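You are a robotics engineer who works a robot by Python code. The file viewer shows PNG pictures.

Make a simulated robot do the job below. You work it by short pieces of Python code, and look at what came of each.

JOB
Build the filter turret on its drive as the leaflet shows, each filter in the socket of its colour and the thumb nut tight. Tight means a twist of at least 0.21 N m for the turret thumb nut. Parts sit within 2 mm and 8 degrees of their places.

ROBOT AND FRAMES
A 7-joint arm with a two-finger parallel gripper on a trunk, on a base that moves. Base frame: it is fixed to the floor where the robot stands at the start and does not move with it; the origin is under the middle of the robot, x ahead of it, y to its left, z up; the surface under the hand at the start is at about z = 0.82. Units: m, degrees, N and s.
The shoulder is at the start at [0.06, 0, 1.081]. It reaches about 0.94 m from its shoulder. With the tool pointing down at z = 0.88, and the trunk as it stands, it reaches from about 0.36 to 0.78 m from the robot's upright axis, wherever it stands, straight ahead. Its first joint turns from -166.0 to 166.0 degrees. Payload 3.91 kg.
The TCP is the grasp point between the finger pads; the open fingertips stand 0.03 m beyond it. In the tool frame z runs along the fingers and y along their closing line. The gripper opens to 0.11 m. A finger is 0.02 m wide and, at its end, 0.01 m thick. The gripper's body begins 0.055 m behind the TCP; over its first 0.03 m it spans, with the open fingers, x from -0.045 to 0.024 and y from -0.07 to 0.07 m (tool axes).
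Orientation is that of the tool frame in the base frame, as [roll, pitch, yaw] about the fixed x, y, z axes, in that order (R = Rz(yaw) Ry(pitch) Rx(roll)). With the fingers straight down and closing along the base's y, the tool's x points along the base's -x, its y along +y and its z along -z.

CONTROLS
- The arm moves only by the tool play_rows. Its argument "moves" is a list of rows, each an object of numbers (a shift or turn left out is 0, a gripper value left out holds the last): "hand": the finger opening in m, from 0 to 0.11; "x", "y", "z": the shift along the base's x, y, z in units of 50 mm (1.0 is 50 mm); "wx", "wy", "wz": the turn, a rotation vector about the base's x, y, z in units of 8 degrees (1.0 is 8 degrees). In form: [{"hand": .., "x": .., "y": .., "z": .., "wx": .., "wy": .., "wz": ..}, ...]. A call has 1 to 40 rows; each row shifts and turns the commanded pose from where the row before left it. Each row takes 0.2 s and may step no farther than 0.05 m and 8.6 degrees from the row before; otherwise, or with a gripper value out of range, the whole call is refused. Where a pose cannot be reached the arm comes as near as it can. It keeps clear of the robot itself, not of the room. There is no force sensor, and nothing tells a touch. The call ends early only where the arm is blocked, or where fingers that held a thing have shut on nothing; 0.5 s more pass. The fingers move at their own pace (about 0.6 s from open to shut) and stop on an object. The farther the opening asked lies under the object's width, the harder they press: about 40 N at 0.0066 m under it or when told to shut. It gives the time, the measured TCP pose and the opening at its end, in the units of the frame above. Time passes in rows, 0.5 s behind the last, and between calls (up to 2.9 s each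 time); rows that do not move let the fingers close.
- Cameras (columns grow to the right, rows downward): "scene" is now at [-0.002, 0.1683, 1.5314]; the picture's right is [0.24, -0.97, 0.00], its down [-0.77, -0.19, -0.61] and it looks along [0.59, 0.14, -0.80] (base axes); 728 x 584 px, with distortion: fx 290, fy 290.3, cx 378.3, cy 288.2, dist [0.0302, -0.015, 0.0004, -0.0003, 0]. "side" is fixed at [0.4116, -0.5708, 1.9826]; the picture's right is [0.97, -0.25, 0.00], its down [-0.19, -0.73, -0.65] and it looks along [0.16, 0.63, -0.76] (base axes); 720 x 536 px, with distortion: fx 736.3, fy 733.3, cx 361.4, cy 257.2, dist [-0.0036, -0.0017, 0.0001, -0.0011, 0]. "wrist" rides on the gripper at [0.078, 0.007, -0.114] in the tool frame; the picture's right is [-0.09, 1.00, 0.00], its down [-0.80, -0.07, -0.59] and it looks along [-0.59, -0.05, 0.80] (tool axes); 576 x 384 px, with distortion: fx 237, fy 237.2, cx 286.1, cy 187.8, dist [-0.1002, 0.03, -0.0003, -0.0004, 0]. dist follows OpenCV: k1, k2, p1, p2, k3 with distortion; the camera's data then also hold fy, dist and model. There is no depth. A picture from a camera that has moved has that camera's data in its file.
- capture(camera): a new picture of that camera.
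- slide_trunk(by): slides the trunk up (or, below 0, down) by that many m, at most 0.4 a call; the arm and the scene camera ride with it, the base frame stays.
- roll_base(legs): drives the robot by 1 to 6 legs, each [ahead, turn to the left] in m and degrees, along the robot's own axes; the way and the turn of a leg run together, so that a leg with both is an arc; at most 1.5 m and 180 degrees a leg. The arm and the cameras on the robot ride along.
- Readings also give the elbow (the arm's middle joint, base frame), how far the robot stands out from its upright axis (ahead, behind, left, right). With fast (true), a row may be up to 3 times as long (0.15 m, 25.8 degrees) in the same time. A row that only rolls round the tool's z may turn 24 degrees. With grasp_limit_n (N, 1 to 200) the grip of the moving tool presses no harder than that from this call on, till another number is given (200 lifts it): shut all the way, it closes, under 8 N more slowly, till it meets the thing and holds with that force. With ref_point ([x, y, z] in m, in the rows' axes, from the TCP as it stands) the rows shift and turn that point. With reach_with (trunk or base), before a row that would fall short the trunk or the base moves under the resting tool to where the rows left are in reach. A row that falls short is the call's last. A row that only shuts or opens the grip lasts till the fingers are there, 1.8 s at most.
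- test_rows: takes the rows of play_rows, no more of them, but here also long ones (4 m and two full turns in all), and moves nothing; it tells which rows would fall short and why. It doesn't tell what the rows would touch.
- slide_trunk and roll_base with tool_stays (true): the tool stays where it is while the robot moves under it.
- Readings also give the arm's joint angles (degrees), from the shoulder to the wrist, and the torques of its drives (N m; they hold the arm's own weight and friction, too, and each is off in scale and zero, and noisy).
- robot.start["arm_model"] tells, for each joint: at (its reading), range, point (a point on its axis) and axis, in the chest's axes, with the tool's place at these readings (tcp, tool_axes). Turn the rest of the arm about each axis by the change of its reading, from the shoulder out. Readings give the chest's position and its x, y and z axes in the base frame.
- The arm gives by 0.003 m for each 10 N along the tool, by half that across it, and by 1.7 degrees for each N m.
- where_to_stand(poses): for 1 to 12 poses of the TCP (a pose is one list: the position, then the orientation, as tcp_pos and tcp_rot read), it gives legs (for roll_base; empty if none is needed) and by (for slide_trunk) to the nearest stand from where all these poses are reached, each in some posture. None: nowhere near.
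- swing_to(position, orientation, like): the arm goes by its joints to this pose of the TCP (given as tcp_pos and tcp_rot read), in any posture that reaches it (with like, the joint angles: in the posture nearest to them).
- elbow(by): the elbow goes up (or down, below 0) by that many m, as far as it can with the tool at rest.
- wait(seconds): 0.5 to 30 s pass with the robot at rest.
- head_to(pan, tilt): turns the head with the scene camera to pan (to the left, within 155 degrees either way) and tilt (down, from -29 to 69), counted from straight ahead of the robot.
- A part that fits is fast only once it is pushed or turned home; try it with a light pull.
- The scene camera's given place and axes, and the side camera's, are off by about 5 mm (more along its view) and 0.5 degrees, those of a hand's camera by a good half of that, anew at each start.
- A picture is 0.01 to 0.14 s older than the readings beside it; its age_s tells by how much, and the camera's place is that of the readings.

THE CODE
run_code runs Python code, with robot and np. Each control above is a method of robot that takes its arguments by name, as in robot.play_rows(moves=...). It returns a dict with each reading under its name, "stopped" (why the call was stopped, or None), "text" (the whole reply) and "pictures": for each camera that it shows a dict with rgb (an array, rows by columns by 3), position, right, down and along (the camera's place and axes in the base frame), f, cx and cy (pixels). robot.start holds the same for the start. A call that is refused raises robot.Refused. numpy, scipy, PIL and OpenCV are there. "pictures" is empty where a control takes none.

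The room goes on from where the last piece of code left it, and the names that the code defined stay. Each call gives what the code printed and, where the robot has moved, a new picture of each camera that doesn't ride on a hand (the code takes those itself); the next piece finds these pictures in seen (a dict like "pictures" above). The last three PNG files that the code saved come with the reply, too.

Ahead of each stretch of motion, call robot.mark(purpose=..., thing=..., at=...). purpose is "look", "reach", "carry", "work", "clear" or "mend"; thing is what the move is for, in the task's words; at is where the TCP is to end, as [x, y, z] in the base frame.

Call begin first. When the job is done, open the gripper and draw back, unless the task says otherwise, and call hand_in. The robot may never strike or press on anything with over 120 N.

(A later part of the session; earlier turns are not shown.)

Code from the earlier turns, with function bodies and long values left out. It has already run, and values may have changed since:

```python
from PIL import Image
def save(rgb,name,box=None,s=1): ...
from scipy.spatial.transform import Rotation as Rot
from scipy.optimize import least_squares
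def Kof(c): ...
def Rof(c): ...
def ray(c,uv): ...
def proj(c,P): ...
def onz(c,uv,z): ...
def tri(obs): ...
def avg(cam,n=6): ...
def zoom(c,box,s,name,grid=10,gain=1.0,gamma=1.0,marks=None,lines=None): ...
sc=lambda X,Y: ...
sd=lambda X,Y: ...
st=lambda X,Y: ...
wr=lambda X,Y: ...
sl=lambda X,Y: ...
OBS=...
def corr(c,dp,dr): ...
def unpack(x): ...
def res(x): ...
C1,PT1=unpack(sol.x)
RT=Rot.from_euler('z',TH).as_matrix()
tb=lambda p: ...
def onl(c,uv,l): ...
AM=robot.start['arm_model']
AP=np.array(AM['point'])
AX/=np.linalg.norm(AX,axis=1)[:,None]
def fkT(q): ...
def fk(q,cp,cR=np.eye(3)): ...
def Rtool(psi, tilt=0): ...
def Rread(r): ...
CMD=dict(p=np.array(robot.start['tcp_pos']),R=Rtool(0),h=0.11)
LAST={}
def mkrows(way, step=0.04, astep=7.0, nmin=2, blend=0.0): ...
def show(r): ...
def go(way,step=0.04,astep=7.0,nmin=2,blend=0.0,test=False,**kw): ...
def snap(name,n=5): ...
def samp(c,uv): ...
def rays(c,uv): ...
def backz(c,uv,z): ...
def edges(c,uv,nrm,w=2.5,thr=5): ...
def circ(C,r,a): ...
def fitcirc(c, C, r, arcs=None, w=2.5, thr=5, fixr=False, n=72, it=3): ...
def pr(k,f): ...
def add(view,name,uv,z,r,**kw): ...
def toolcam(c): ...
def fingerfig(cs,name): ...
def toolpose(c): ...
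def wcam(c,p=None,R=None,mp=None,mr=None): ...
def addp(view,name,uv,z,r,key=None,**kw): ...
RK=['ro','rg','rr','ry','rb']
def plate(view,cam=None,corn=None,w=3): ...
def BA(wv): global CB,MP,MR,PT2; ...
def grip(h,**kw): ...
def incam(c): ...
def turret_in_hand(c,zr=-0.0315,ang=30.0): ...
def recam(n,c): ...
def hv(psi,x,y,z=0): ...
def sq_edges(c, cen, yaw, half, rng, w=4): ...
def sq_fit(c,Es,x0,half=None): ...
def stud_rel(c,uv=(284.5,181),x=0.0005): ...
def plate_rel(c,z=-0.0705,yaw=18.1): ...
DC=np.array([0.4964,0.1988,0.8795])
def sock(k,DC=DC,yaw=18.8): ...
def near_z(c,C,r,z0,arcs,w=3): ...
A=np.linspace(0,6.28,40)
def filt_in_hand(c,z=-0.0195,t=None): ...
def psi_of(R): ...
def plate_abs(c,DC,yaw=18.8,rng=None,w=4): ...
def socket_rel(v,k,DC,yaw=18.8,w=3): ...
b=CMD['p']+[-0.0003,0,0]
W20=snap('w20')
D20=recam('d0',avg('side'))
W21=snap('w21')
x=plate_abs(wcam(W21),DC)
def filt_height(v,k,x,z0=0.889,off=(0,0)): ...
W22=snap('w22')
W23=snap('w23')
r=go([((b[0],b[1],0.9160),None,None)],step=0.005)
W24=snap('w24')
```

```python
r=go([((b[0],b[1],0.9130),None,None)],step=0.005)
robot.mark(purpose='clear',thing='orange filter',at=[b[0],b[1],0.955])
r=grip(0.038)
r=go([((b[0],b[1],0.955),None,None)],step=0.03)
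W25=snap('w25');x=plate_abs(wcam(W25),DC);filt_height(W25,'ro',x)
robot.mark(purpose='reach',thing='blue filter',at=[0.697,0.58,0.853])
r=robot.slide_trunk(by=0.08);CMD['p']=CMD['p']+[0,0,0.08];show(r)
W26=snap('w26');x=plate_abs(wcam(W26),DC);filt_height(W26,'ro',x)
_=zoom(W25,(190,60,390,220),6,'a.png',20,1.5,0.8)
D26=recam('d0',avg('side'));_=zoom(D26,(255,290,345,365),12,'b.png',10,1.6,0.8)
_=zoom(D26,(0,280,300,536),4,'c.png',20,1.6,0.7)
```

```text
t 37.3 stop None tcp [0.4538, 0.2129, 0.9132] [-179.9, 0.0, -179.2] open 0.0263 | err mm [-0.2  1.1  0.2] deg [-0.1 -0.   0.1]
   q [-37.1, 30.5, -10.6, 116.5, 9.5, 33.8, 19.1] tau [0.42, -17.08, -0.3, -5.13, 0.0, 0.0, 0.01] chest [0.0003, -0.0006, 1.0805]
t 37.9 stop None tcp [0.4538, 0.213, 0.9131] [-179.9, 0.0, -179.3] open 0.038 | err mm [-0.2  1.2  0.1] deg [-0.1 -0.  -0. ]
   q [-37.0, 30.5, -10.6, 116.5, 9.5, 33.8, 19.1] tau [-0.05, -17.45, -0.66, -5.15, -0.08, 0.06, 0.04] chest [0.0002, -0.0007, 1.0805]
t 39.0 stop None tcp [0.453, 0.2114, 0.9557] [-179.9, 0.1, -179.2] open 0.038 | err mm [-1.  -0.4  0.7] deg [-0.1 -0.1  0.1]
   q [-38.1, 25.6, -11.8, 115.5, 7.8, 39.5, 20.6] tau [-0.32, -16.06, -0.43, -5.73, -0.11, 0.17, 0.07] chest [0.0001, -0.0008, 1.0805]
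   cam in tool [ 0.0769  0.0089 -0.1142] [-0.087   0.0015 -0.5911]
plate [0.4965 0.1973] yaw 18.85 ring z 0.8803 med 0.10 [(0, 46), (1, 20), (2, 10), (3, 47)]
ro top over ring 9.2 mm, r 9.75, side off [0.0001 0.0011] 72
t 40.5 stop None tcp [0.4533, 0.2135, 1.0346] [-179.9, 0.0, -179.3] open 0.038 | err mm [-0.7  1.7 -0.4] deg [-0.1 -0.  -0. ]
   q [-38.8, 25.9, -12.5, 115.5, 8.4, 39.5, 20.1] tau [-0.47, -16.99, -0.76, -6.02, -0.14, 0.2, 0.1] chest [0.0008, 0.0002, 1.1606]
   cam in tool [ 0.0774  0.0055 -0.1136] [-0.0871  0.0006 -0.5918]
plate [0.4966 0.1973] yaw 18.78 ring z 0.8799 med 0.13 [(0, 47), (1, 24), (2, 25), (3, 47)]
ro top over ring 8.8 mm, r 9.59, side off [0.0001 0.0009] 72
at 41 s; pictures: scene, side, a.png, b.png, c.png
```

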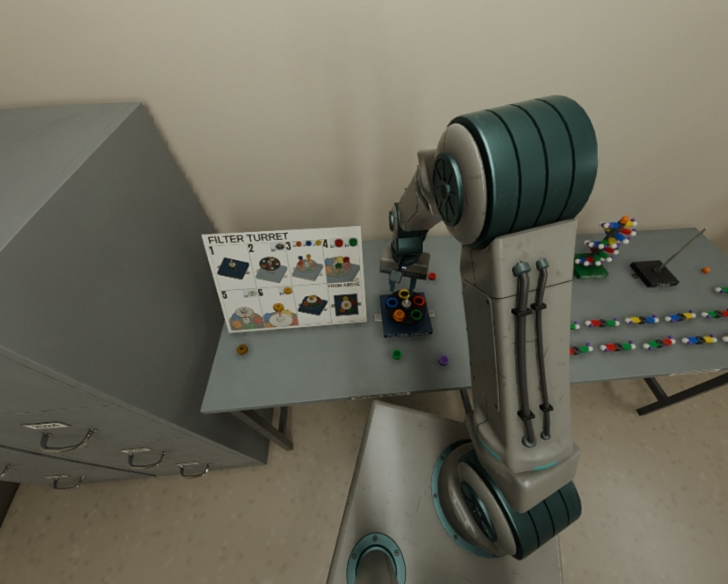

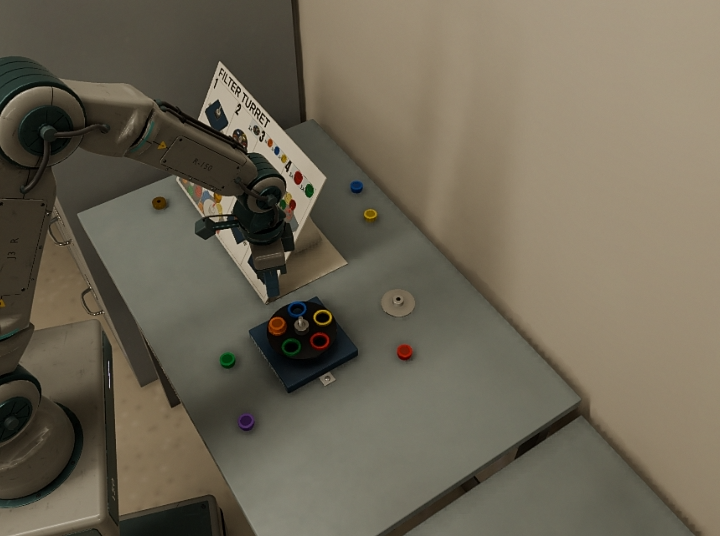

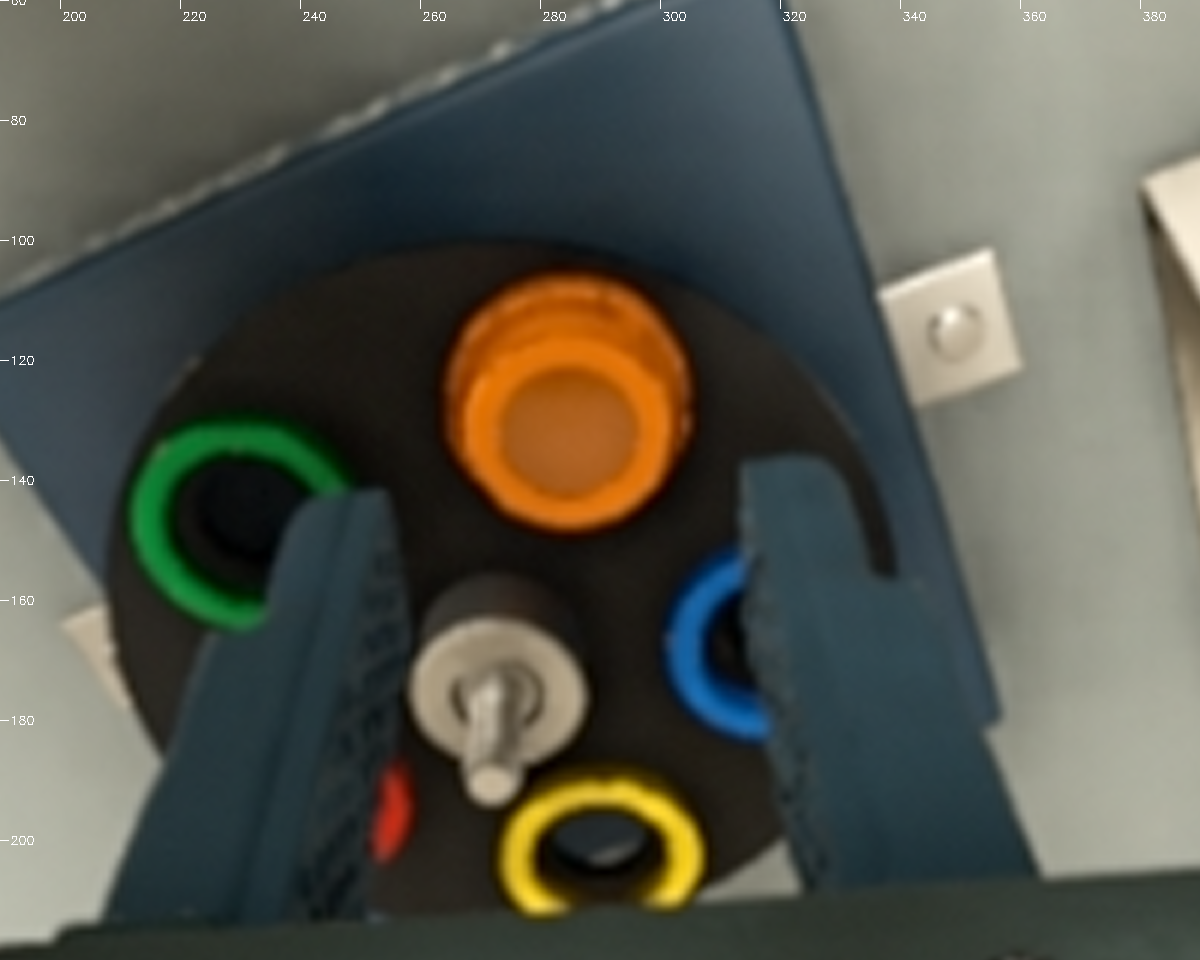

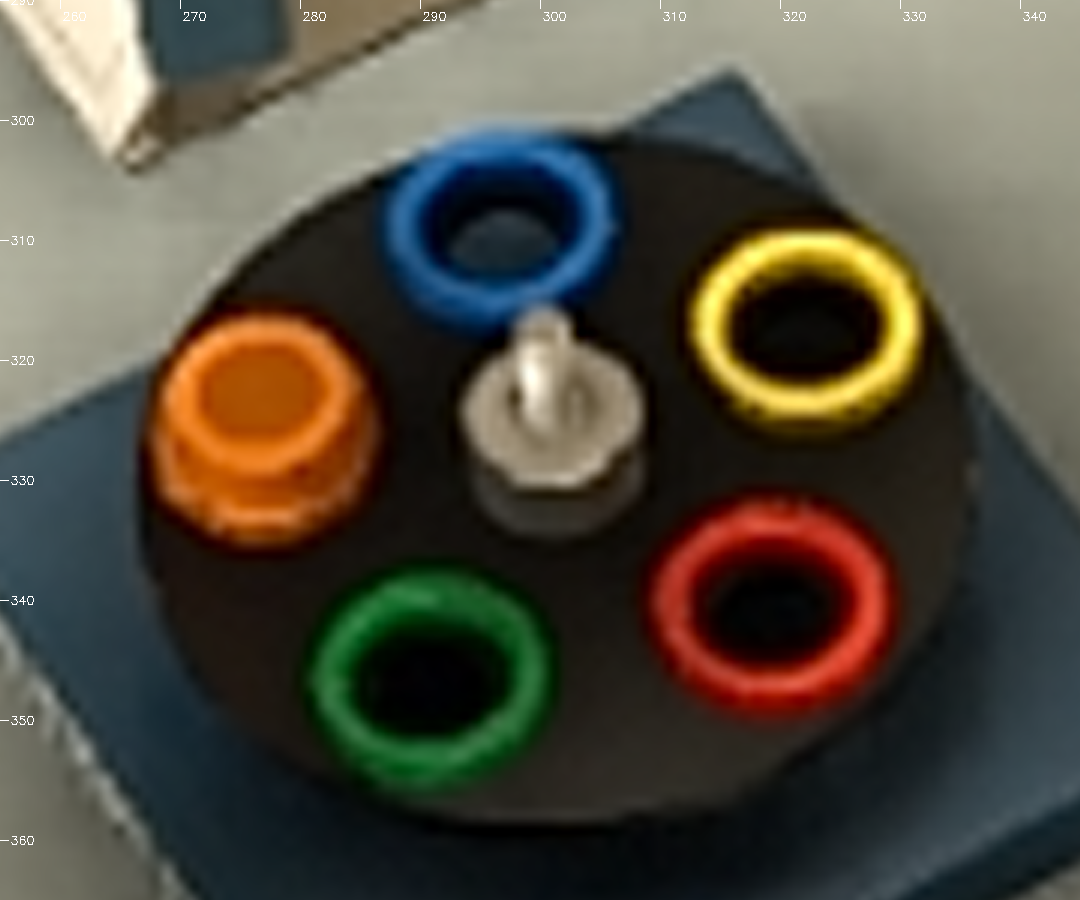

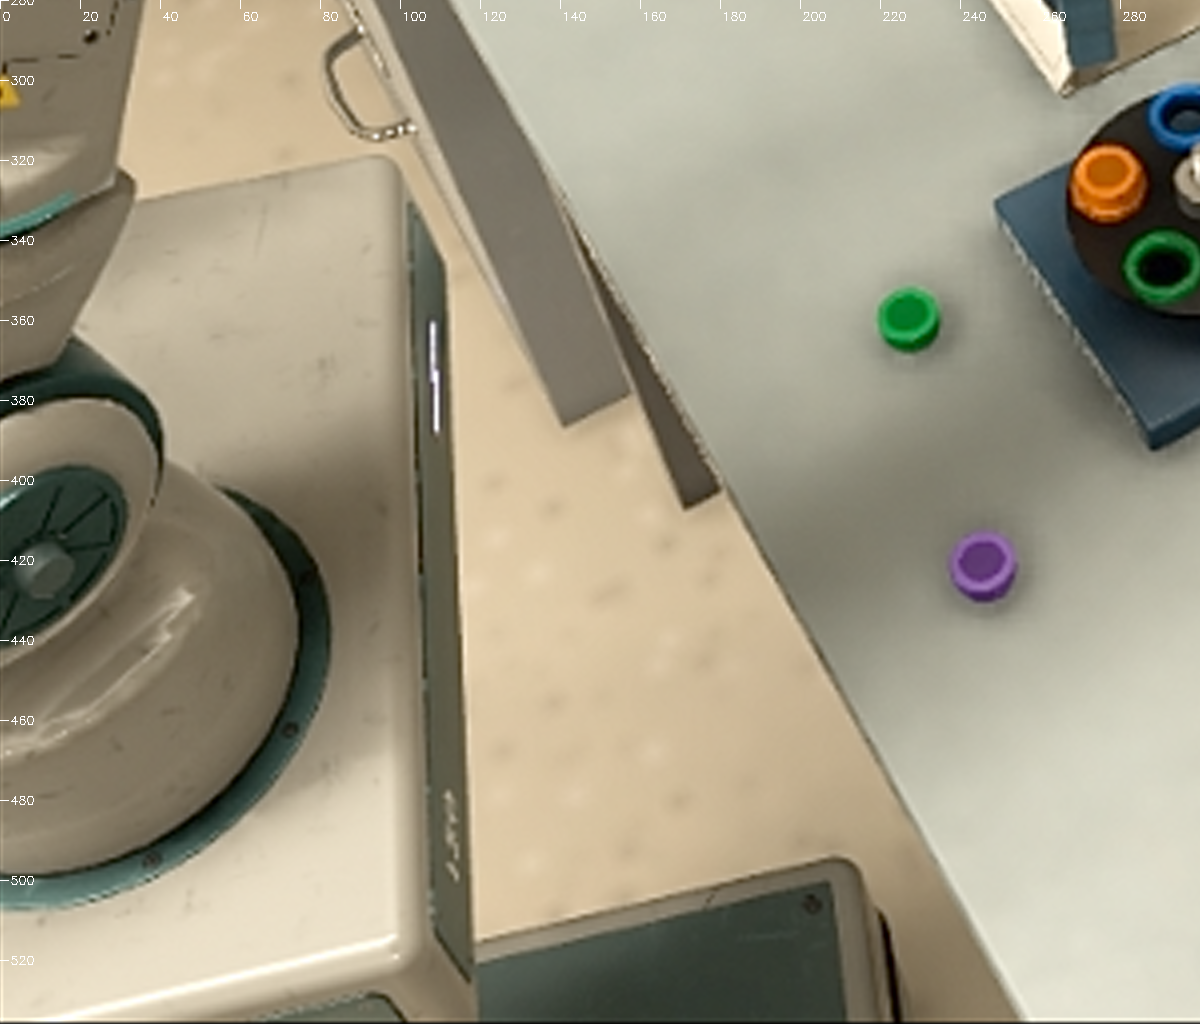

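```python
r=robot.roll_base(legs=[[0,80],[0.2395,0]],tool_stays=True);show(r);print(r['text'])
D27=recam('d0',avg('side',3));_=zoom(D27,(0,200,330,536),3.5,'c.png',20,1.6,0.7)
```

```text
t 57.3 stop None tcp [0.4545, 0.2097, 1.0345] [-179.9, -0.2, -179.4] open 0.038 | err mm [ 0.5 -2.1 -0.5] deg [-0.1  0.2 -0.1]
   q [56.9, 25.2, -39.0, 124.0, 25.0, 38.8, -35.4] tau [-0.39, -13.98, -2.07, -5.24, -0.06, 0.07, 0.06] chest [0.0476, 0.2326, 1.1615]
time_s: 57.3
tcp_pos: [0.4545, 0.2097, 1.0345]
tcp_rot: [-179.9, -0.2, -179.4]
opening: 0.038
joint angles: [56.9, 25.2, -39.0, 124.0, 25.0, 38.8, -35.4]
joint torques: [-0.39, -13.98, -2.07, -5.24, -0.06, 0.07, 0.06]
elbow: [0.2446, 0.3395, 1.491]
trunk travel left (down, up): [-0.606, 0.004]
robot x, y, heading: [0.0461, 0.2344, 78.4]
stands out: [0.251, 0.258, 0.26, 0.461]
chest position: [0.0476, 0.2326, 1.1615]
chest axes: [[0.2008, 0.9796, 0.0], [-0.9796, 0.2008, 0.0001], [0.0001, 0.0, 1.0]]
head pan, tilt: [13.6, 52.7]
at 57 s; pictures: scene, side, c.png
```

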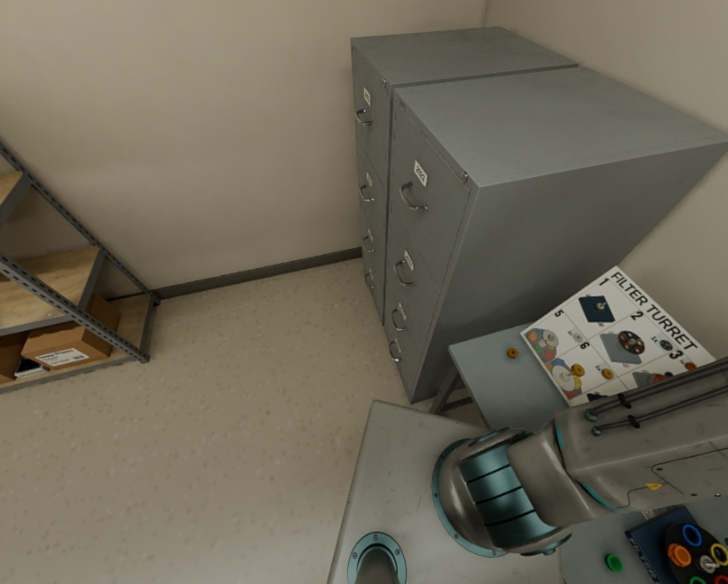

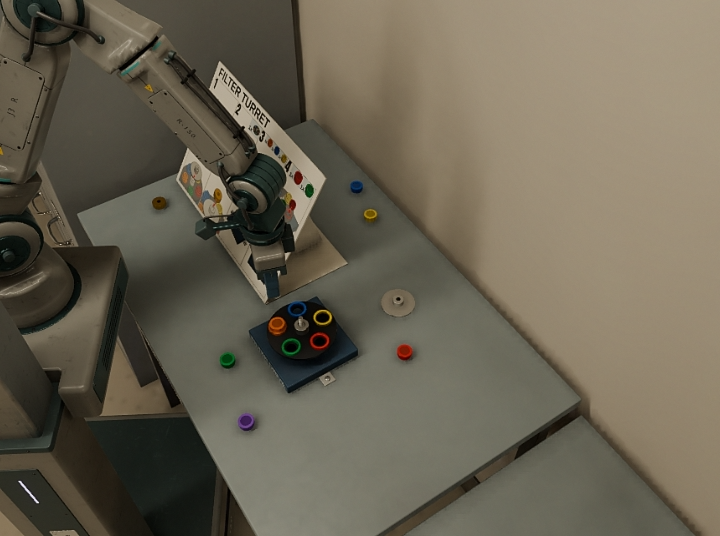

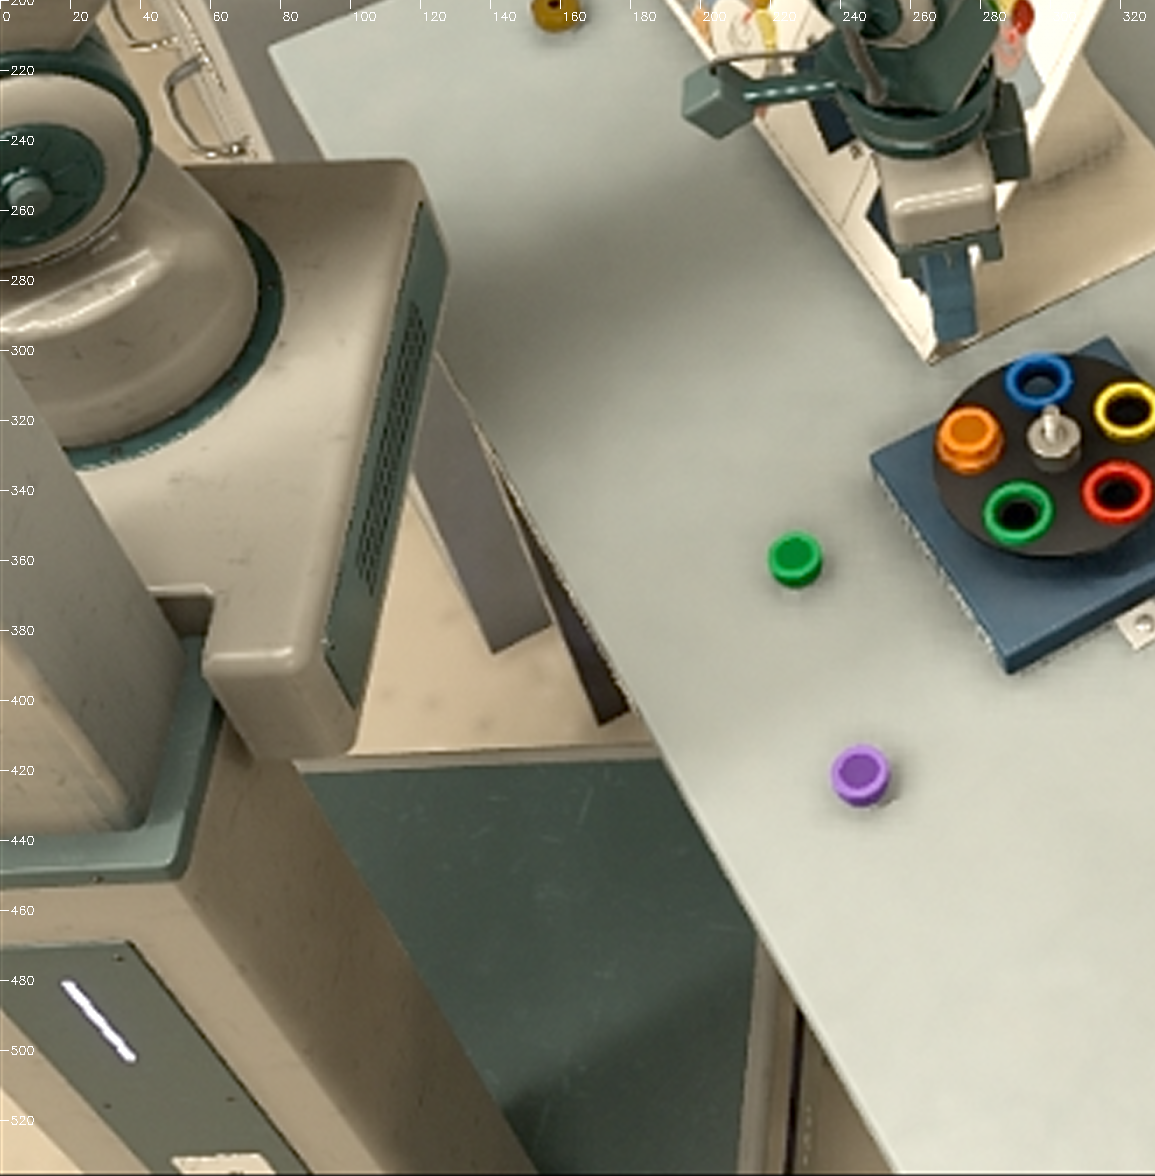

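```python
r=robot.roll_base(legs=[[0,-62]],tool_stays=True);show(r);print(r['text'])
W28=snap('w28');x=plate_abs(wcam(W28),DC,w=8);print(toolpose(W28)[0])
_=zoom(W28,(130,0,450,230),4.3,'a.png',20,1.5,0.8,marks=proj(wcam(W28),np.vstack([circ(sock(k),0.017,A) for k in RK])))
```

```text
t 66.9 stop None tcp [0.4518, 0.195, 1.0344] [-179.7, -0.2, 178.2] open 0.038 | err mm [ -2.2 -16.8  -0.6] deg [-0.3  0.2 -2.5]
   q [6.5, 15.7, -17.9, 133.3, 8.2, 32.2, -14.8] tau [-0.18, -12.1, -0.35, -5.04, -0.18, 0.11, 0.11] chest [0.0475, 0.2325, 1.1615]
time_s: 66.9
tcp_pos: [0.4518, 0.195, 1.0344]
tcp_rot: [-179.7, -0.2, 178.2]
opening: 0.038
joint angles: [6.5, 15.7, -17.9, 133.3, 8.2, 32.2, -14.8]
joint torques: [-0.18, -12.1, -0.35, -5.04, -0.18, 0.11, 0.11]
elbow: [0.2463, 0.256, 1.5159]
trunk travel left (down, up): [-0.606, 0.004]
robot x, y, heading: [0.0507, 0.2361, 14.1]
stands out: [0.443, 0.259, 0.26, 0.258]
chest position: [0.0475, 0.2325, 1.1615]
chest axes: [[0.9694, 0.2453, 0.0], [-0.2453, 0.9694, 0.0], [0.0, 0.0, 1.0]]
head pan, tilt: [13.6, 52.7]
   cam in tool [ 0.0766  0.0064 -0.1137] [-0.0891 -0.0007 -0.5924]
plate [0.4971 0.1975] yaw 18.86 ring z 0.8793 med 0.15 [(0, 47), (1, 41), (2, 25), (3, 47)]
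[0.4524 0.1944 1.0345]
at 67 s; pictures: scene, side, a.png
```

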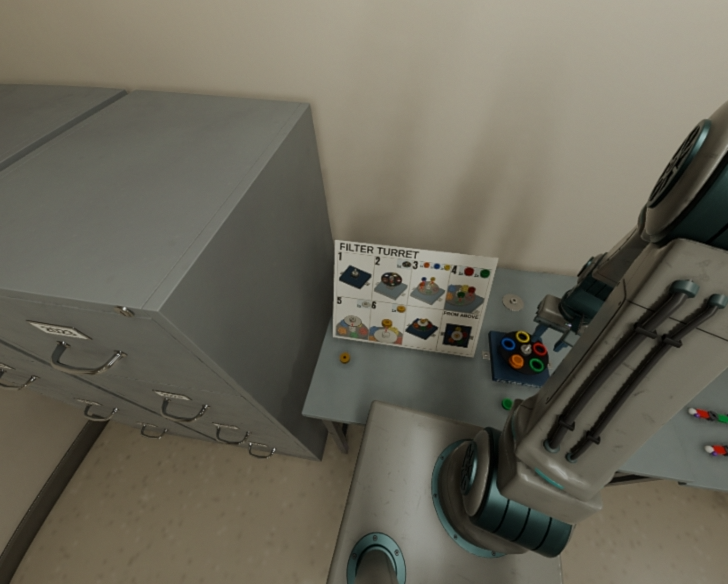

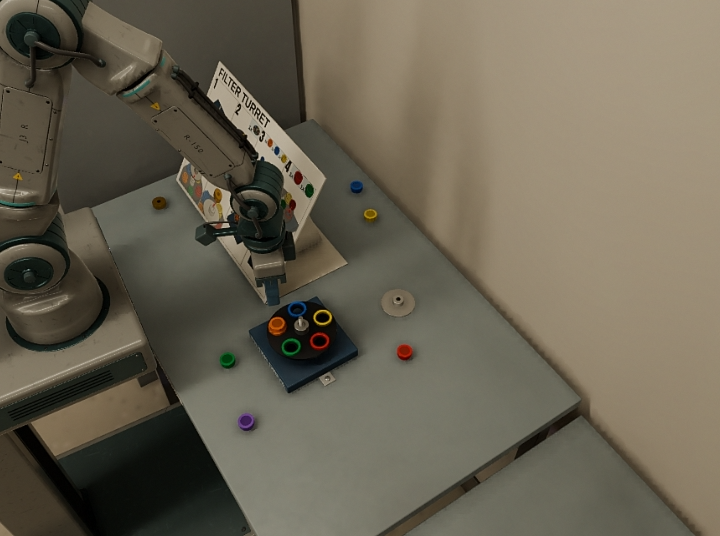

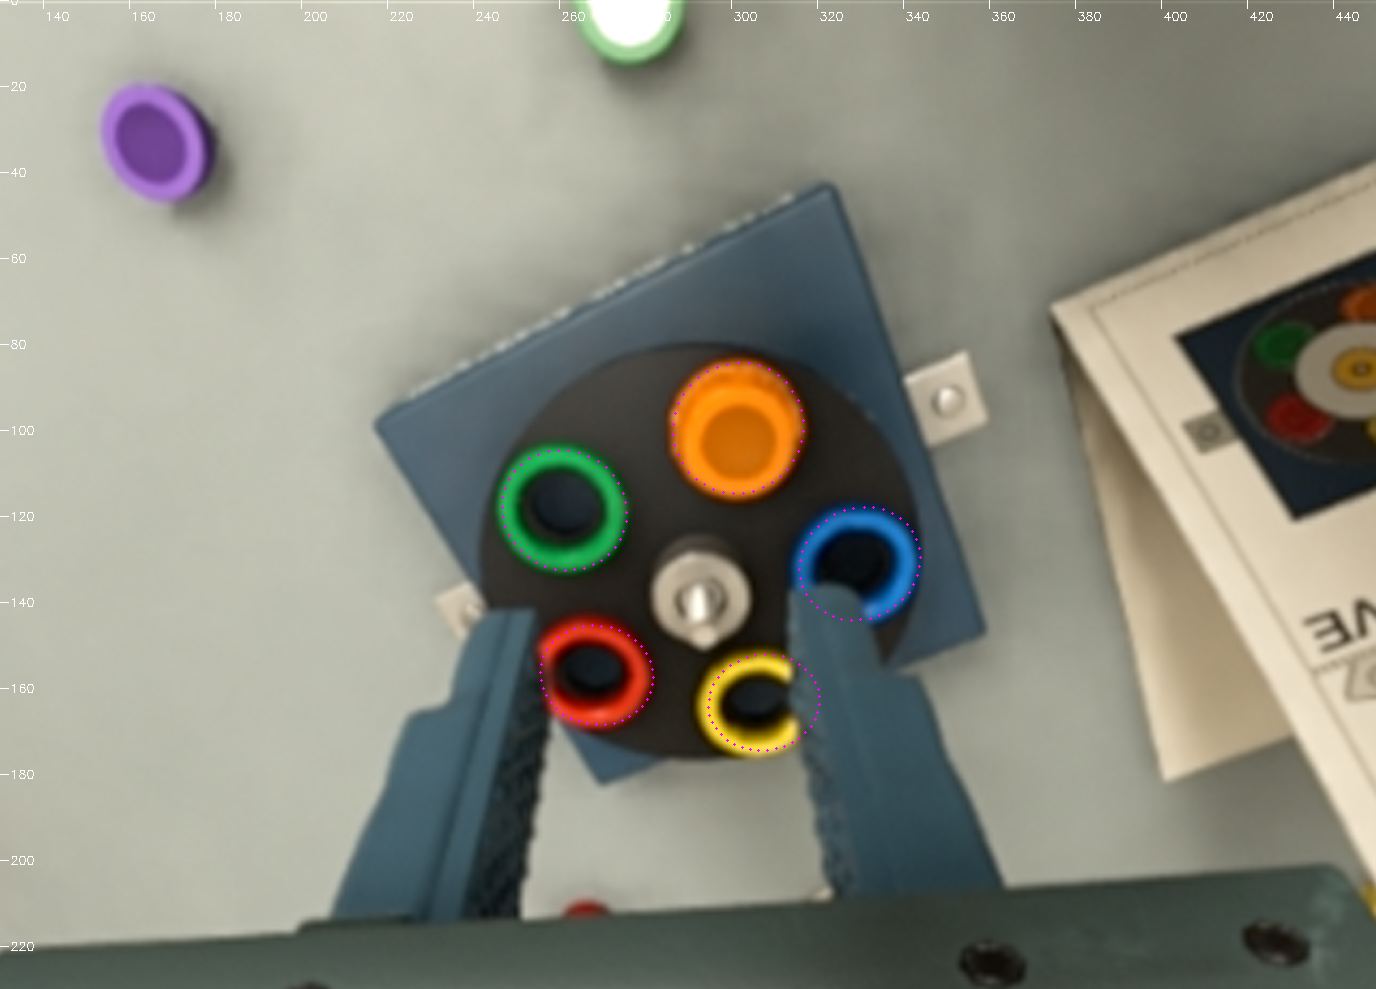

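```python
CMD.update(p=toolpose(W28)[0],R=toolpose(W28)[1])
DC=np.array([0.4963,0.1979,0.8795])
bt=lambda d,l,z:RT@np.array([d,l,z])
for k,uv in dict(blue=(356.1,184.5),yellow=(369.9,213.3)).items():
    PT1[k]=fitcirc(D26,onz(D26,uv,0.8335),0.0139,arcs=[(-90,90)],fixr=True,w=1.5)['C'];print(k,PT1[k],tb(PT1[k]),tb(onz(D26,uv,0.8335)))
print('lTR',tb(tri([(CB['s0'],OBS['lTR']['S']),(CB['d0'],(326,177.7))])[0]),'lTL',tb(tri([(CB['s0'],OBS['lTL']['S']),(CB['d0'],OBS['lTL']['D'])])[0]),'edge',tb(onz(D26,(420,232),0.8185)))
def ik(p,R,q,j3=None):
    cp=np.array(LAST['chest position']);cR=np.array(LAST['chest axes']).T;q0=np.array(q,float)
    def f(x):
        a,B=fk(x,cp,cR);return np.r_[(a-p)*1000,Rot.from_matrix(B@R.T).as_rotvec()*300,(x-q0)*0.01,0 if j3 is None else (x[2]-j3)*0.005]
    lo,hi=np.array(AM['range']).T;s=least_squares(f,np.clip(q0,lo+.01,hi-.01),bounds=(lo,hi));return s.x,np.abs(s.fun[:6]).max()
def box(x,y,z): return np.array([[a,b_,c] for a in np.linspace(*x,4) for b_ in np.linspace(*y,6) for c in np.linspace(*z,4)])
TOOLP=dict(fing=box((-.011,.011),(-.04,.04),(-.055,.03)),body=box((-.028,.028),(-.072,.072),(-.12,-.055)),plug=box((-.054,-.02),(-.03,.03),(-.125,-.075)),cam=box((.04,.103),(-.012,.026),(-.145,-.105)))
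def dleaf(P):
    Q=P@RT;a=np.array([0.521,0.82]);e=np.array([0.672,1.085])-a
    t=np.clip((Q[:,[0,2]]-a)@e/(e@e),0,1);return np.sqrt(((Q[:,[0,2]]-a-t[:,None]*e)**2).sum(1)+(Q[:,1]-np.clip(Q[:,1],0.15,0.57))**2)
def clear(q):
    cp=np.array(LAST['chest position']);cR=np.array(LAST['chest axes']).T;Ts=fkT(q);p,R=fk(q,cp,cR);o={};wall=[]
    W=lambda i,P:cp+(P@Ts[i][:3,:3].T+Ts[i][:3,3])@cR.T
    for k,P in TOOLP.items(): X=p+P@R.T;o[k]=dleaf(X).min();wall.append((X@RT)[:,0].max())
    s=np.linspace(0,0.33,23);X=W(4,AP[5]-s[:,None]*AX[4]);o['fore']=(dleaf(X)-np.interp(s,[0,.21,.23,.33],[.04,.045,.055,.09])).min()
    X=W(5,AP[5]+np.linspace(0,.085,5)[:,None]*AX[6]);o['wrist']=dleaf(X).min()-0.05;wall.append((X@RT)[:,0].max()+0.045)
    return o,max(wall)
def check(way,step=0.04,astep=7,blend=0,j3=-8,every=1):
    rows,_=mkrows(way,step,astep,2,blend);p=CMD['p'].copy();R=CMD['R'].copy();q=LAST['joint angles']
    for i,w in enumerate(rows):
        p=p+0.05*np.array([w['x'],w['y'],w['z']]);R=Rot.from_rotvec(np.radians(8*np.array([w['wx'],w['wy'],w['wz']]))).as_matrix()@R
        q,e=ik(p,R,q,j3);o,wl=clear(q);k=min(o,key=o.get)
        if i%every==0 or i==len(rows)-1: print(i,np.round(tb(p),3),np.round(q).astype(int),'err %.1f'%e,k,'%.3f'%o[k],'maxd %.3f'%wl)
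    print(robot.test_rows(moves=rows)['text'])
def tcp_for(top,R,over=0.0095):
    # TCP so that the fingertips' middle is `over` below the thing's top, finger centred on it
    z=R[:,2];g=np.array(top)-[0,0,over/2];tip=g+z*(over/2)/(-z[2]);return tip-0.03*z
RB=Rtool(20,10);pb=tcp_for(np.r_[PT1['blue'][:2],0.833],RB);print(pb,tb(pb))
wayB=[(bt(0.70,0.0,1.05),Rtool(8,2),0.042),(bt(0.825,0.05,1.04),Rtool(16,5),None),(bt(0.835,0.27,0.96),Rtool(20,9),None),(pb+[0,0,0.06],RB,None)]
check(wayB,blend=1.2)
```

```text
blue [0.696  0.5794 0.8335] [0.8456 0.3242 0.8335] [0.8466 0.3258 0.8335]
yellow [0.7037 0.4877 0.8335] [0.8233 0.235  0.8335] [0.8229 0.2347 0.8335]
lTR [0.6708 0.1499 1.0842] lTL [0.6681 0.5681 1.0855] edge [0.8899 0.142  0.8185]
[0.6919 0.5779 0.853 ] [0.8412 0.3241 0.853 ]
0 [0.503 0.036 1.035] [  7  17 -16 131   8  33 -15] err 0.0 fing 0.118 maxd 0.564
1 [0.532 0.031 1.037] [  8  20 -15 126   8  35 -15] err 0.0 body 0.102 maxd 0.592
2 [0.569 0.024 1.04 ] [  8  23 -13 120   8  38 -15] err 0.0 body 0.084 maxd 0.629
3 [0.607 0.017 1.043] [  9  27 -12 112   8  41 -15] err 0.0 body 0.075 maxd 0.666
4 [0.645 0.01  1.046] [  9  30 -11 105   8  44 -16] err 0.0 body 0.072 maxd 0.702
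5 [0.682 0.007 1.048] [  9  34 -10  97   8  47 -16] err 0.0 body 0.069 maxd 0.738
6 [0.718 0.01  1.048] [  9  38  -9  90   8  50 -16] err 0.0 body 0.072 maxd 0.773
7 [0.754 0.022 1.046] [  8  42  -8  83   8  52 -15] err 0.0 body 0.082 maxd 0.807
8 [0.789 0.036 1.043] [  6  46  -8  76   8  54 -15] err 0.0 cam 0.096 maxd 0.839
9 [0.813 0.058 1.036] [  4  49  -7  72   8  55 -15] err 0.0 cam 0.083 maxd 0.862
10 [0.826 0.087 1.027] [  2  50  -7  71   8  54 -13] err 0.0 cam 0.065 maxd 0.873
11 [0.828 0.122 1.014] [ -1  50  -7  73   8  51 -10] err 0.0 cam 0.048 maxd 0.874
12 [0.83  0.158 1.001] [-5 51 -7 74  8 48 -8] err 0.0 cam 0.044 maxd 0.875
13 [0.832 0.194 0.988] [-8 52 -7 75  8 46 -5] err 0.0 cam 0.042 maxd 0.875
14 [0.833 0.23  0.974] [-11  53  -7  75   8  44  -3] err 0.0 cam 0.040 maxd 0.876
15 [0.835 0.264 0.958] [-15  55  -7  75   8  42   0] err 0.0 cam 0.039 maxd 0.878
16 [0.838 0.295 0.938] [-18  57  -8  73   8  41   3] err 0.0 cam 0.045 maxd 0.879
17 [0.84  0.316 0.92 ] [-20  60  -8  71   8  40   5] err 0.0 cam 0.056 maxd 0.881
18 [0.841 0.324 0.913] [-20  61  -8  71   8  39   5] err 0.0 cam 0.060 maxd 0.882
every row is in reach
at 67 s; pictures: scene, side
```

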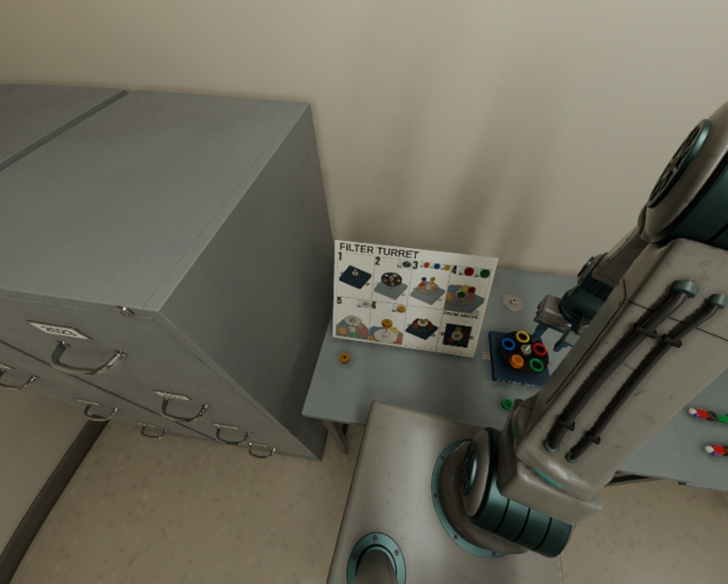

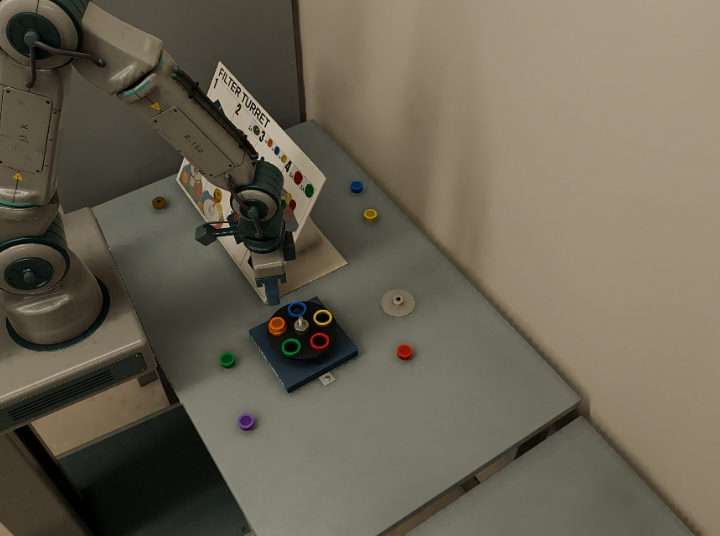

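```python
RB=Rtool(19,8);pb=tcp_for(np.r_[PT1['blue'][:2],0.833],RB)
wayB=[(bt(0.70,0.015,1.04),Rtool(8,2),0.042),(bt(0.825,0.06,1.03),Rtool(16,5),None),(bt(0.836,0.27,0.96),RB,None),(pb+bt(-0.002,0,0.05),RB,None)]
q,e=ik(pb,RB,[-20,61,-8,71,8,39,5],-8);print(q,e,clear(q))
r=go(wayB,blend=1.2,step=0.035)
W29=snap('w29');print(clear(r['joint angles']))
c=wcam(W29)
_=zoom(W29,(60,0,500,230),3,'a.png',20,1.5,0.8,marks=proj(c,np.vstack([circ(PT1[k],0.014,A) for k in('blue','yellow')])))
```

```text
[-19.7568  68.097   -7.724   65.7062   8.6792  38.8349   6.1385] 0.00024249244245933 ({'fing': np.float64(0.22007300969181076), 'body': np.float64(0.1667949667232428), 'plug': np.float64(0.20185585354645683), 'cam': np.float64(0.09229667304425017), 'fore': np.float64(0.03338295997763732), 'wrist': np.float64(0.09443494413151308)}, np.float64(0.8852027110361675))
t 71.5 stop None tcp [0.6915, 0.577, 0.9037] [-179.9, 7.7, -161.0] open 0.0421 | err mm [ 0.7 -0.6  0.5] deg [-0.19  0.25 -0.01]
   q [-20.0, 62.2, -8.1, 68.4, 8.2, 42.3, 6.1] tau [-0.15, -26.02, -0.36, -6.53, -0.02, -0.05, 0.0] chest [0.0475, 0.2327, 1.1615]
   cam in tool [ 0.077   0.007  -0.1146] [-0.0886 -0.0007 -0.5917]
({'fing': np.float64(0.1919464741542509), 'body': np.float64(0.13893478736791073), 'plug': np.float64(0.17839365641692265), 'cam': np.float64(0.0642490566029735), 'fore': np.float64(0.06680433785954945), 'wrist': np.float64(0.09223354391711373)}, np.float64(0.8833232469064123))
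at 71 s; pictures: scene, side, a.png
```

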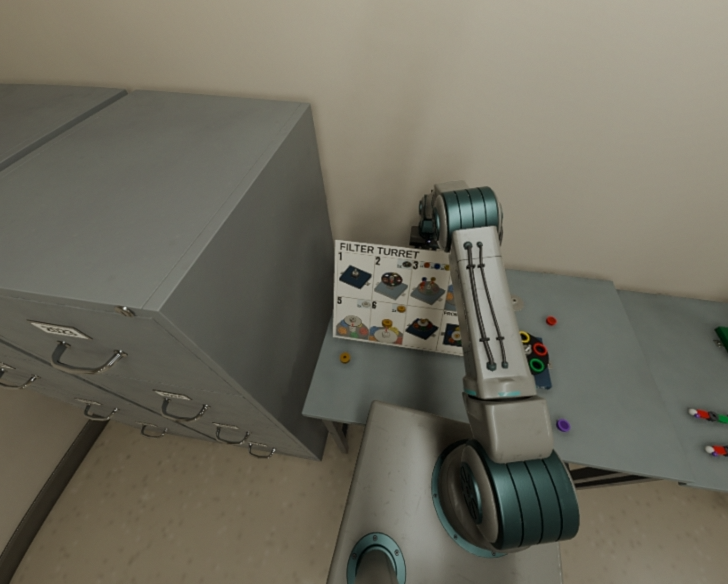

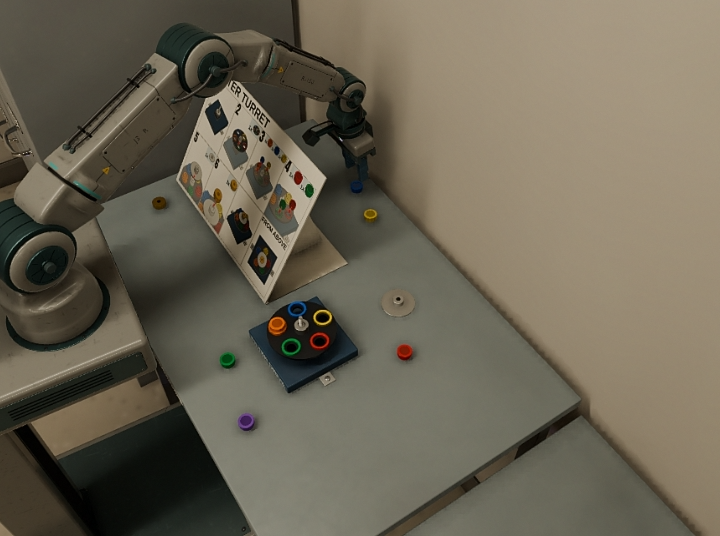

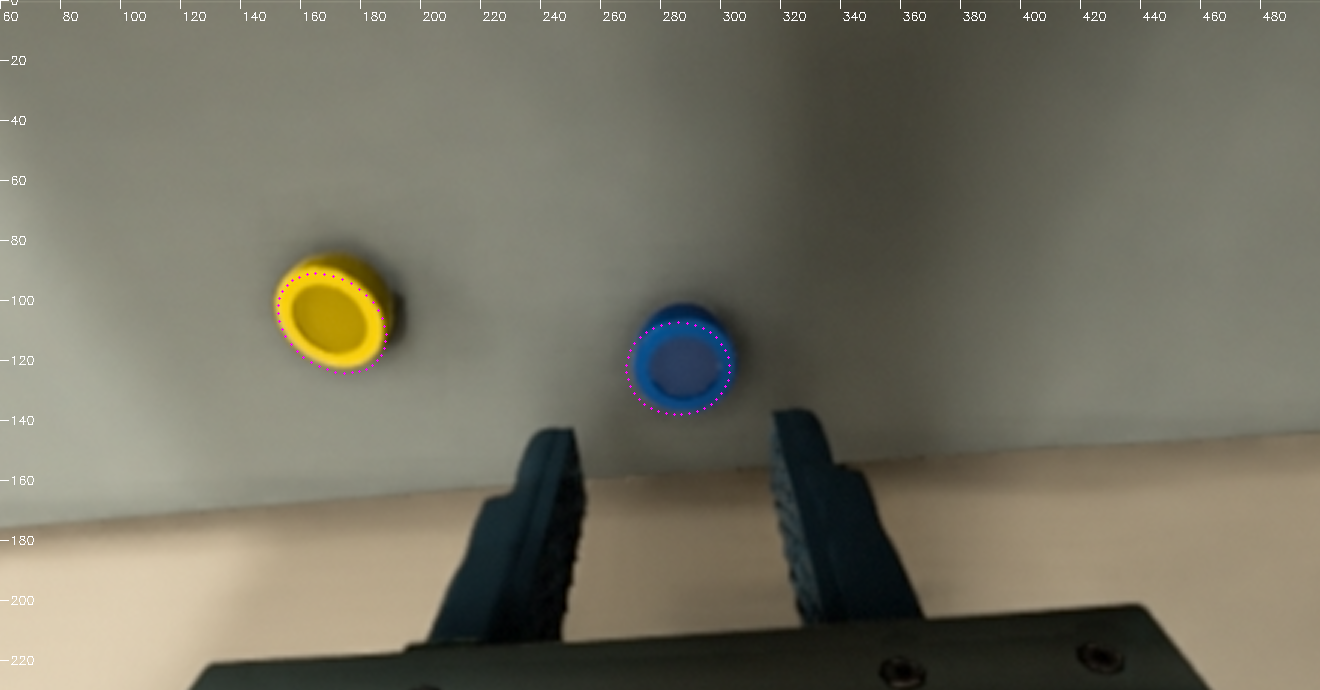

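```python
def find_filter(v,p,w=4):
    c=wcam(v);f=fitcirc(c,np.r_[p[:2],0.833],0.0139,arcs=[(-100,100)],fixr=True,w=w);pr('head',f)
    g=fitcirc(c,f['C'],0.0098,w=1.5,thr=2);pr('glass',g);pr('free r',fitcirc(c,f['C'],0.0139,arcs=[(-100,100)],w=1.5));return f['C']
for k in('blue','yellow'): PT1[k]=find_filter(W29,PT1[k])
print(toolpose(W29)[0]-CMD['p'])
CMD['p']=CMD['p']+0.7*(toolpose(W29)[0]-CMD['p'])
pb=tcp_for(PT1['blue'],RB,0.009)
r=go([(pb+[0,0,0.02],None,0.038),(pb,None,None)],step=0.018)
W30=snap('w30');print(find_filter(W30,PT1['blue'])-toolpose(W30)[0],PT1['blue']-pb,clear(r['joint angles']))
_=zoom(W30,(235,110,335,200),10,'a.png',10,1.5,0.8)
```

```text
head [0.695  0.5808 0.833 ] r 13.90 rms 0.12 n 41
glass [0.6955 0.5809 0.833 ] r 9.80 rms 0.12 n 72
free r [0.6952 0.5808 0.833 ] r 13.74 rms 0.06 n 41
head [0.7023 0.487  0.833 ] r 13.90 rms 0.07 n 41
glass [0.7026 0.4869 0.833 ] r 9.76 rms 0.10 n 72
free r [0.7024 0.4869 0.833 ] r 13.89 rms 0.07 n 41
[ 0.0011 -0.0007  0.001 ]
t 73.5 stop None tcp [0.6921, 0.5817, 0.8556] [-179.9, 7.7, -161.0] open 0.038 | err mm [0.5 2.1 1.9] deg [-0.19  0.25 -0.01]
   q [-20.6, 67.9, -9.0, 65.9, 10.3, 39.3, 5.4] tau [0.29, -26.46, -0.8, -6.32, -0.1, 0.05, -0.02] chest [0.0475, 0.2327, 1.1617]
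   cam in tool [ 0.0786  0.0061 -0.1119] [-0.0886 -0.003  -0.5922]
head [0.6957 0.5821 0.833 ] r 13.90 rms 0.27 n 33
glass [0.6954 0.5819 0.833 ] r 9.04 rms 0.26 n 64
free r [0.6959 0.5821 0.833 ] r 13.75 rms 0.28 n 34
[ 0.0037  0.001  -0.0217] [ 0.0033  0.0012 -0.0207] ({'fing': np.float64(0.21782396881039984), 'body': np.float64(0.16475158063809614), 'plug': np.float64(0.19993521949789267), 'cam': np.float64(0.09010493721408389), 'fore': np.float64(0.034173836719310374), 'wrist': np.float64(0.09339110980514616)}, np.float64(0.8840767927810882))
at 74 s; pictures: scene, side, a.png
```

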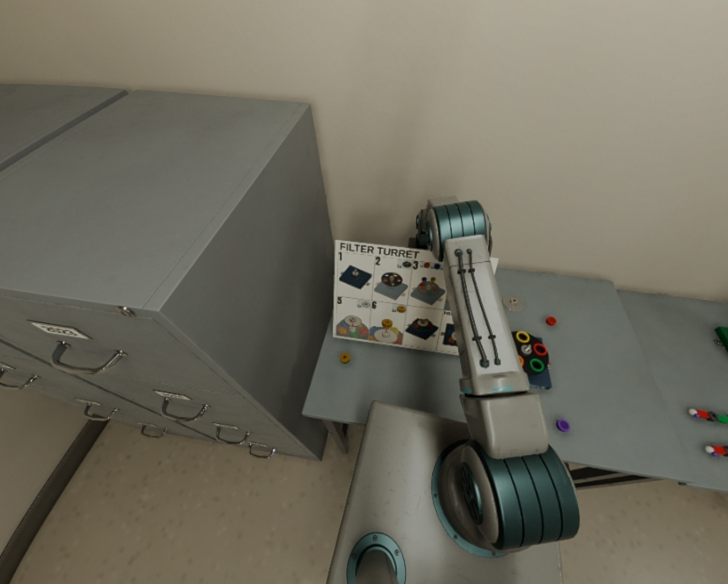

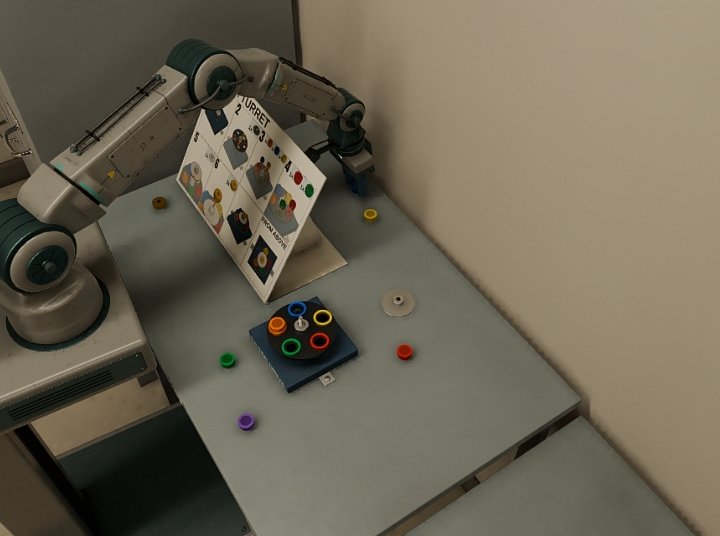

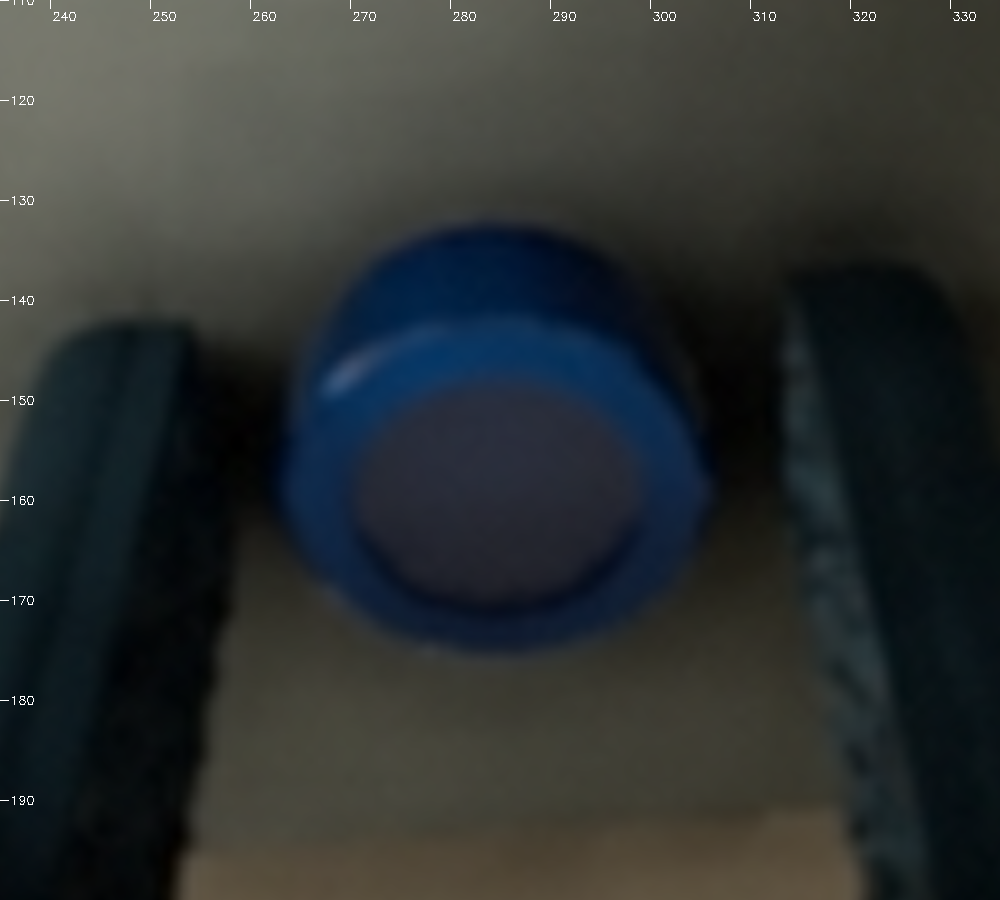

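```python
r=robot.play_rows(moves=[dict(z=-0.034),dict(hand=0.0),dict()]);CMD['h']=0;CMD['p']=CMD['p']-[0,0,0.0017];show(r)
W31=snap('w31')
def held(v,tilt,z,guess=(0,0)):
    # centre of the held filter's top, from the TCP, in level axes turned with the hand
    t=wcam(v,np.zeros(3),Rtool(0,tilt));f=fitcirc(t,[guess[0],guess[1],z],0.0139,arcs=[(-65,65)],fixr=True,w=3,thr=2.5);pr('held head',f)
    g=fitcirc(t,f['C'],0.0098,w=1.5,thr=2,fixr=True);pr('held glass',g);return f['C']
zB=0.833-toolpose(W31)[0][2];hB=held(W31,7.8,zB,(0.0035,0))
RS=Rtool(25,8);sB=sock('rb',DC,17.6);tB=sB-hv(25,hB[0],hB[1]);tB[2]=0.932
wayB2=[(CMD['p']+bt(-0.002,0,0.05),None,None),(bt(0.836,0.27,0.955),None,None),(bt(0.832,0.07,0.985),None,None),(bt(0.72,0.0,0.985),None,None),(bt(0.58,0.02,0.975),RS,None),(tB+[0,0,0.035],None,None),(tB,None,None)]
check(wayB2,step=0.028,blend=1.4,every=2)
```

```text
t 74.4 stop None tcp [0.6907, 0.5799, 0.8527] [-179.9, 7.7, -161.0] open 0.0265 | err mm [-0.9  0.3  0.7] deg [-0.19  0.25 -0.01]
   q [-20.6, 68.1, -9.0, 65.8, 10.3, 39.2, 5.4] tau [-0.37, -26.17, -0.93, -6.04, -0.06, -0.04, 0.03] chest [0.0475, 0.2327, 1.1617]
   cam in tool [ 0.0775  0.0063 -0.1121] [-0.0872  0.0009 -0.5943]
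held head [ 0.003   0.0002 -0.0191] r 13.90 rms 0.22 n 24
held glass [ 0.0039  0.0002 -0.0191] r 9.80 rms 0.22 n 50
0 [0.841 0.326 0.861] [-21  67  -9  66  10  39   5] err 0.0 fore 0.037 maxd 0.884
2 [0.839 0.315 0.905] [-20  62  -9  69  10  41   4] err 0.0 cam 0.064 maxd 0.882
4 [0.837 0.278 0.943] [-17  57  -9  73   9  43   1] err 0.0 cam 0.044 maxd 0.880
6 [0.835 0.228 0.961] [-12  55  -8  74   9  44  -3] err 0.0 cam 0.041 maxd 0.878
8 [0.834 0.173 0.97 ] [-6 54 -8 75  9 44 -9] err 0.0 cam 0.042 maxd 0.877
10 [0.833 0.118 0.978] [ -1  53  -7  74   9  46 -14] err 0.0 cam 0.042 maxd 0.876
12 [0.82  0.07  0.984] [  4  52  -7  75  10  46 -19] err 0.0 cam 0.062 maxd 0.863
14 [0.779 0.037 0.985] [  7  48  -6  84  10  41 -23] err 0.0 body 0.076 maxd 0.822
16 [0.731 0.011 0.985] [ 11  43  -6  93  11  37 -29] err 0.0 body 0.070 maxd 0.774
18 [0.678 0.006 0.982] [ 15  38  -4 104  12  31 -34] err 0.0 body 0.072 maxd 0.722
20 [0.623 0.014 0.978] [ 18  33  -3 115  13  25 -40] err 0.0 body 0.063 maxd 0.669
22 [0.576 0.033 0.973] [ 19  29  -1 125  14  19 -44] err 0.0 body 0.063 maxd 0.622
24 [0.548 0.065 0.956] [ 18  29   0 132  17  13 -44] err 0.0 fing 0.049 maxd 0.594
26 [0.545 0.068 0.932] [ 19  32   2 133  18   9 -46] err 0.0 fing 0.042 maxd 0.591
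every row is in reach
at 74 s; pictures: scene, side
```

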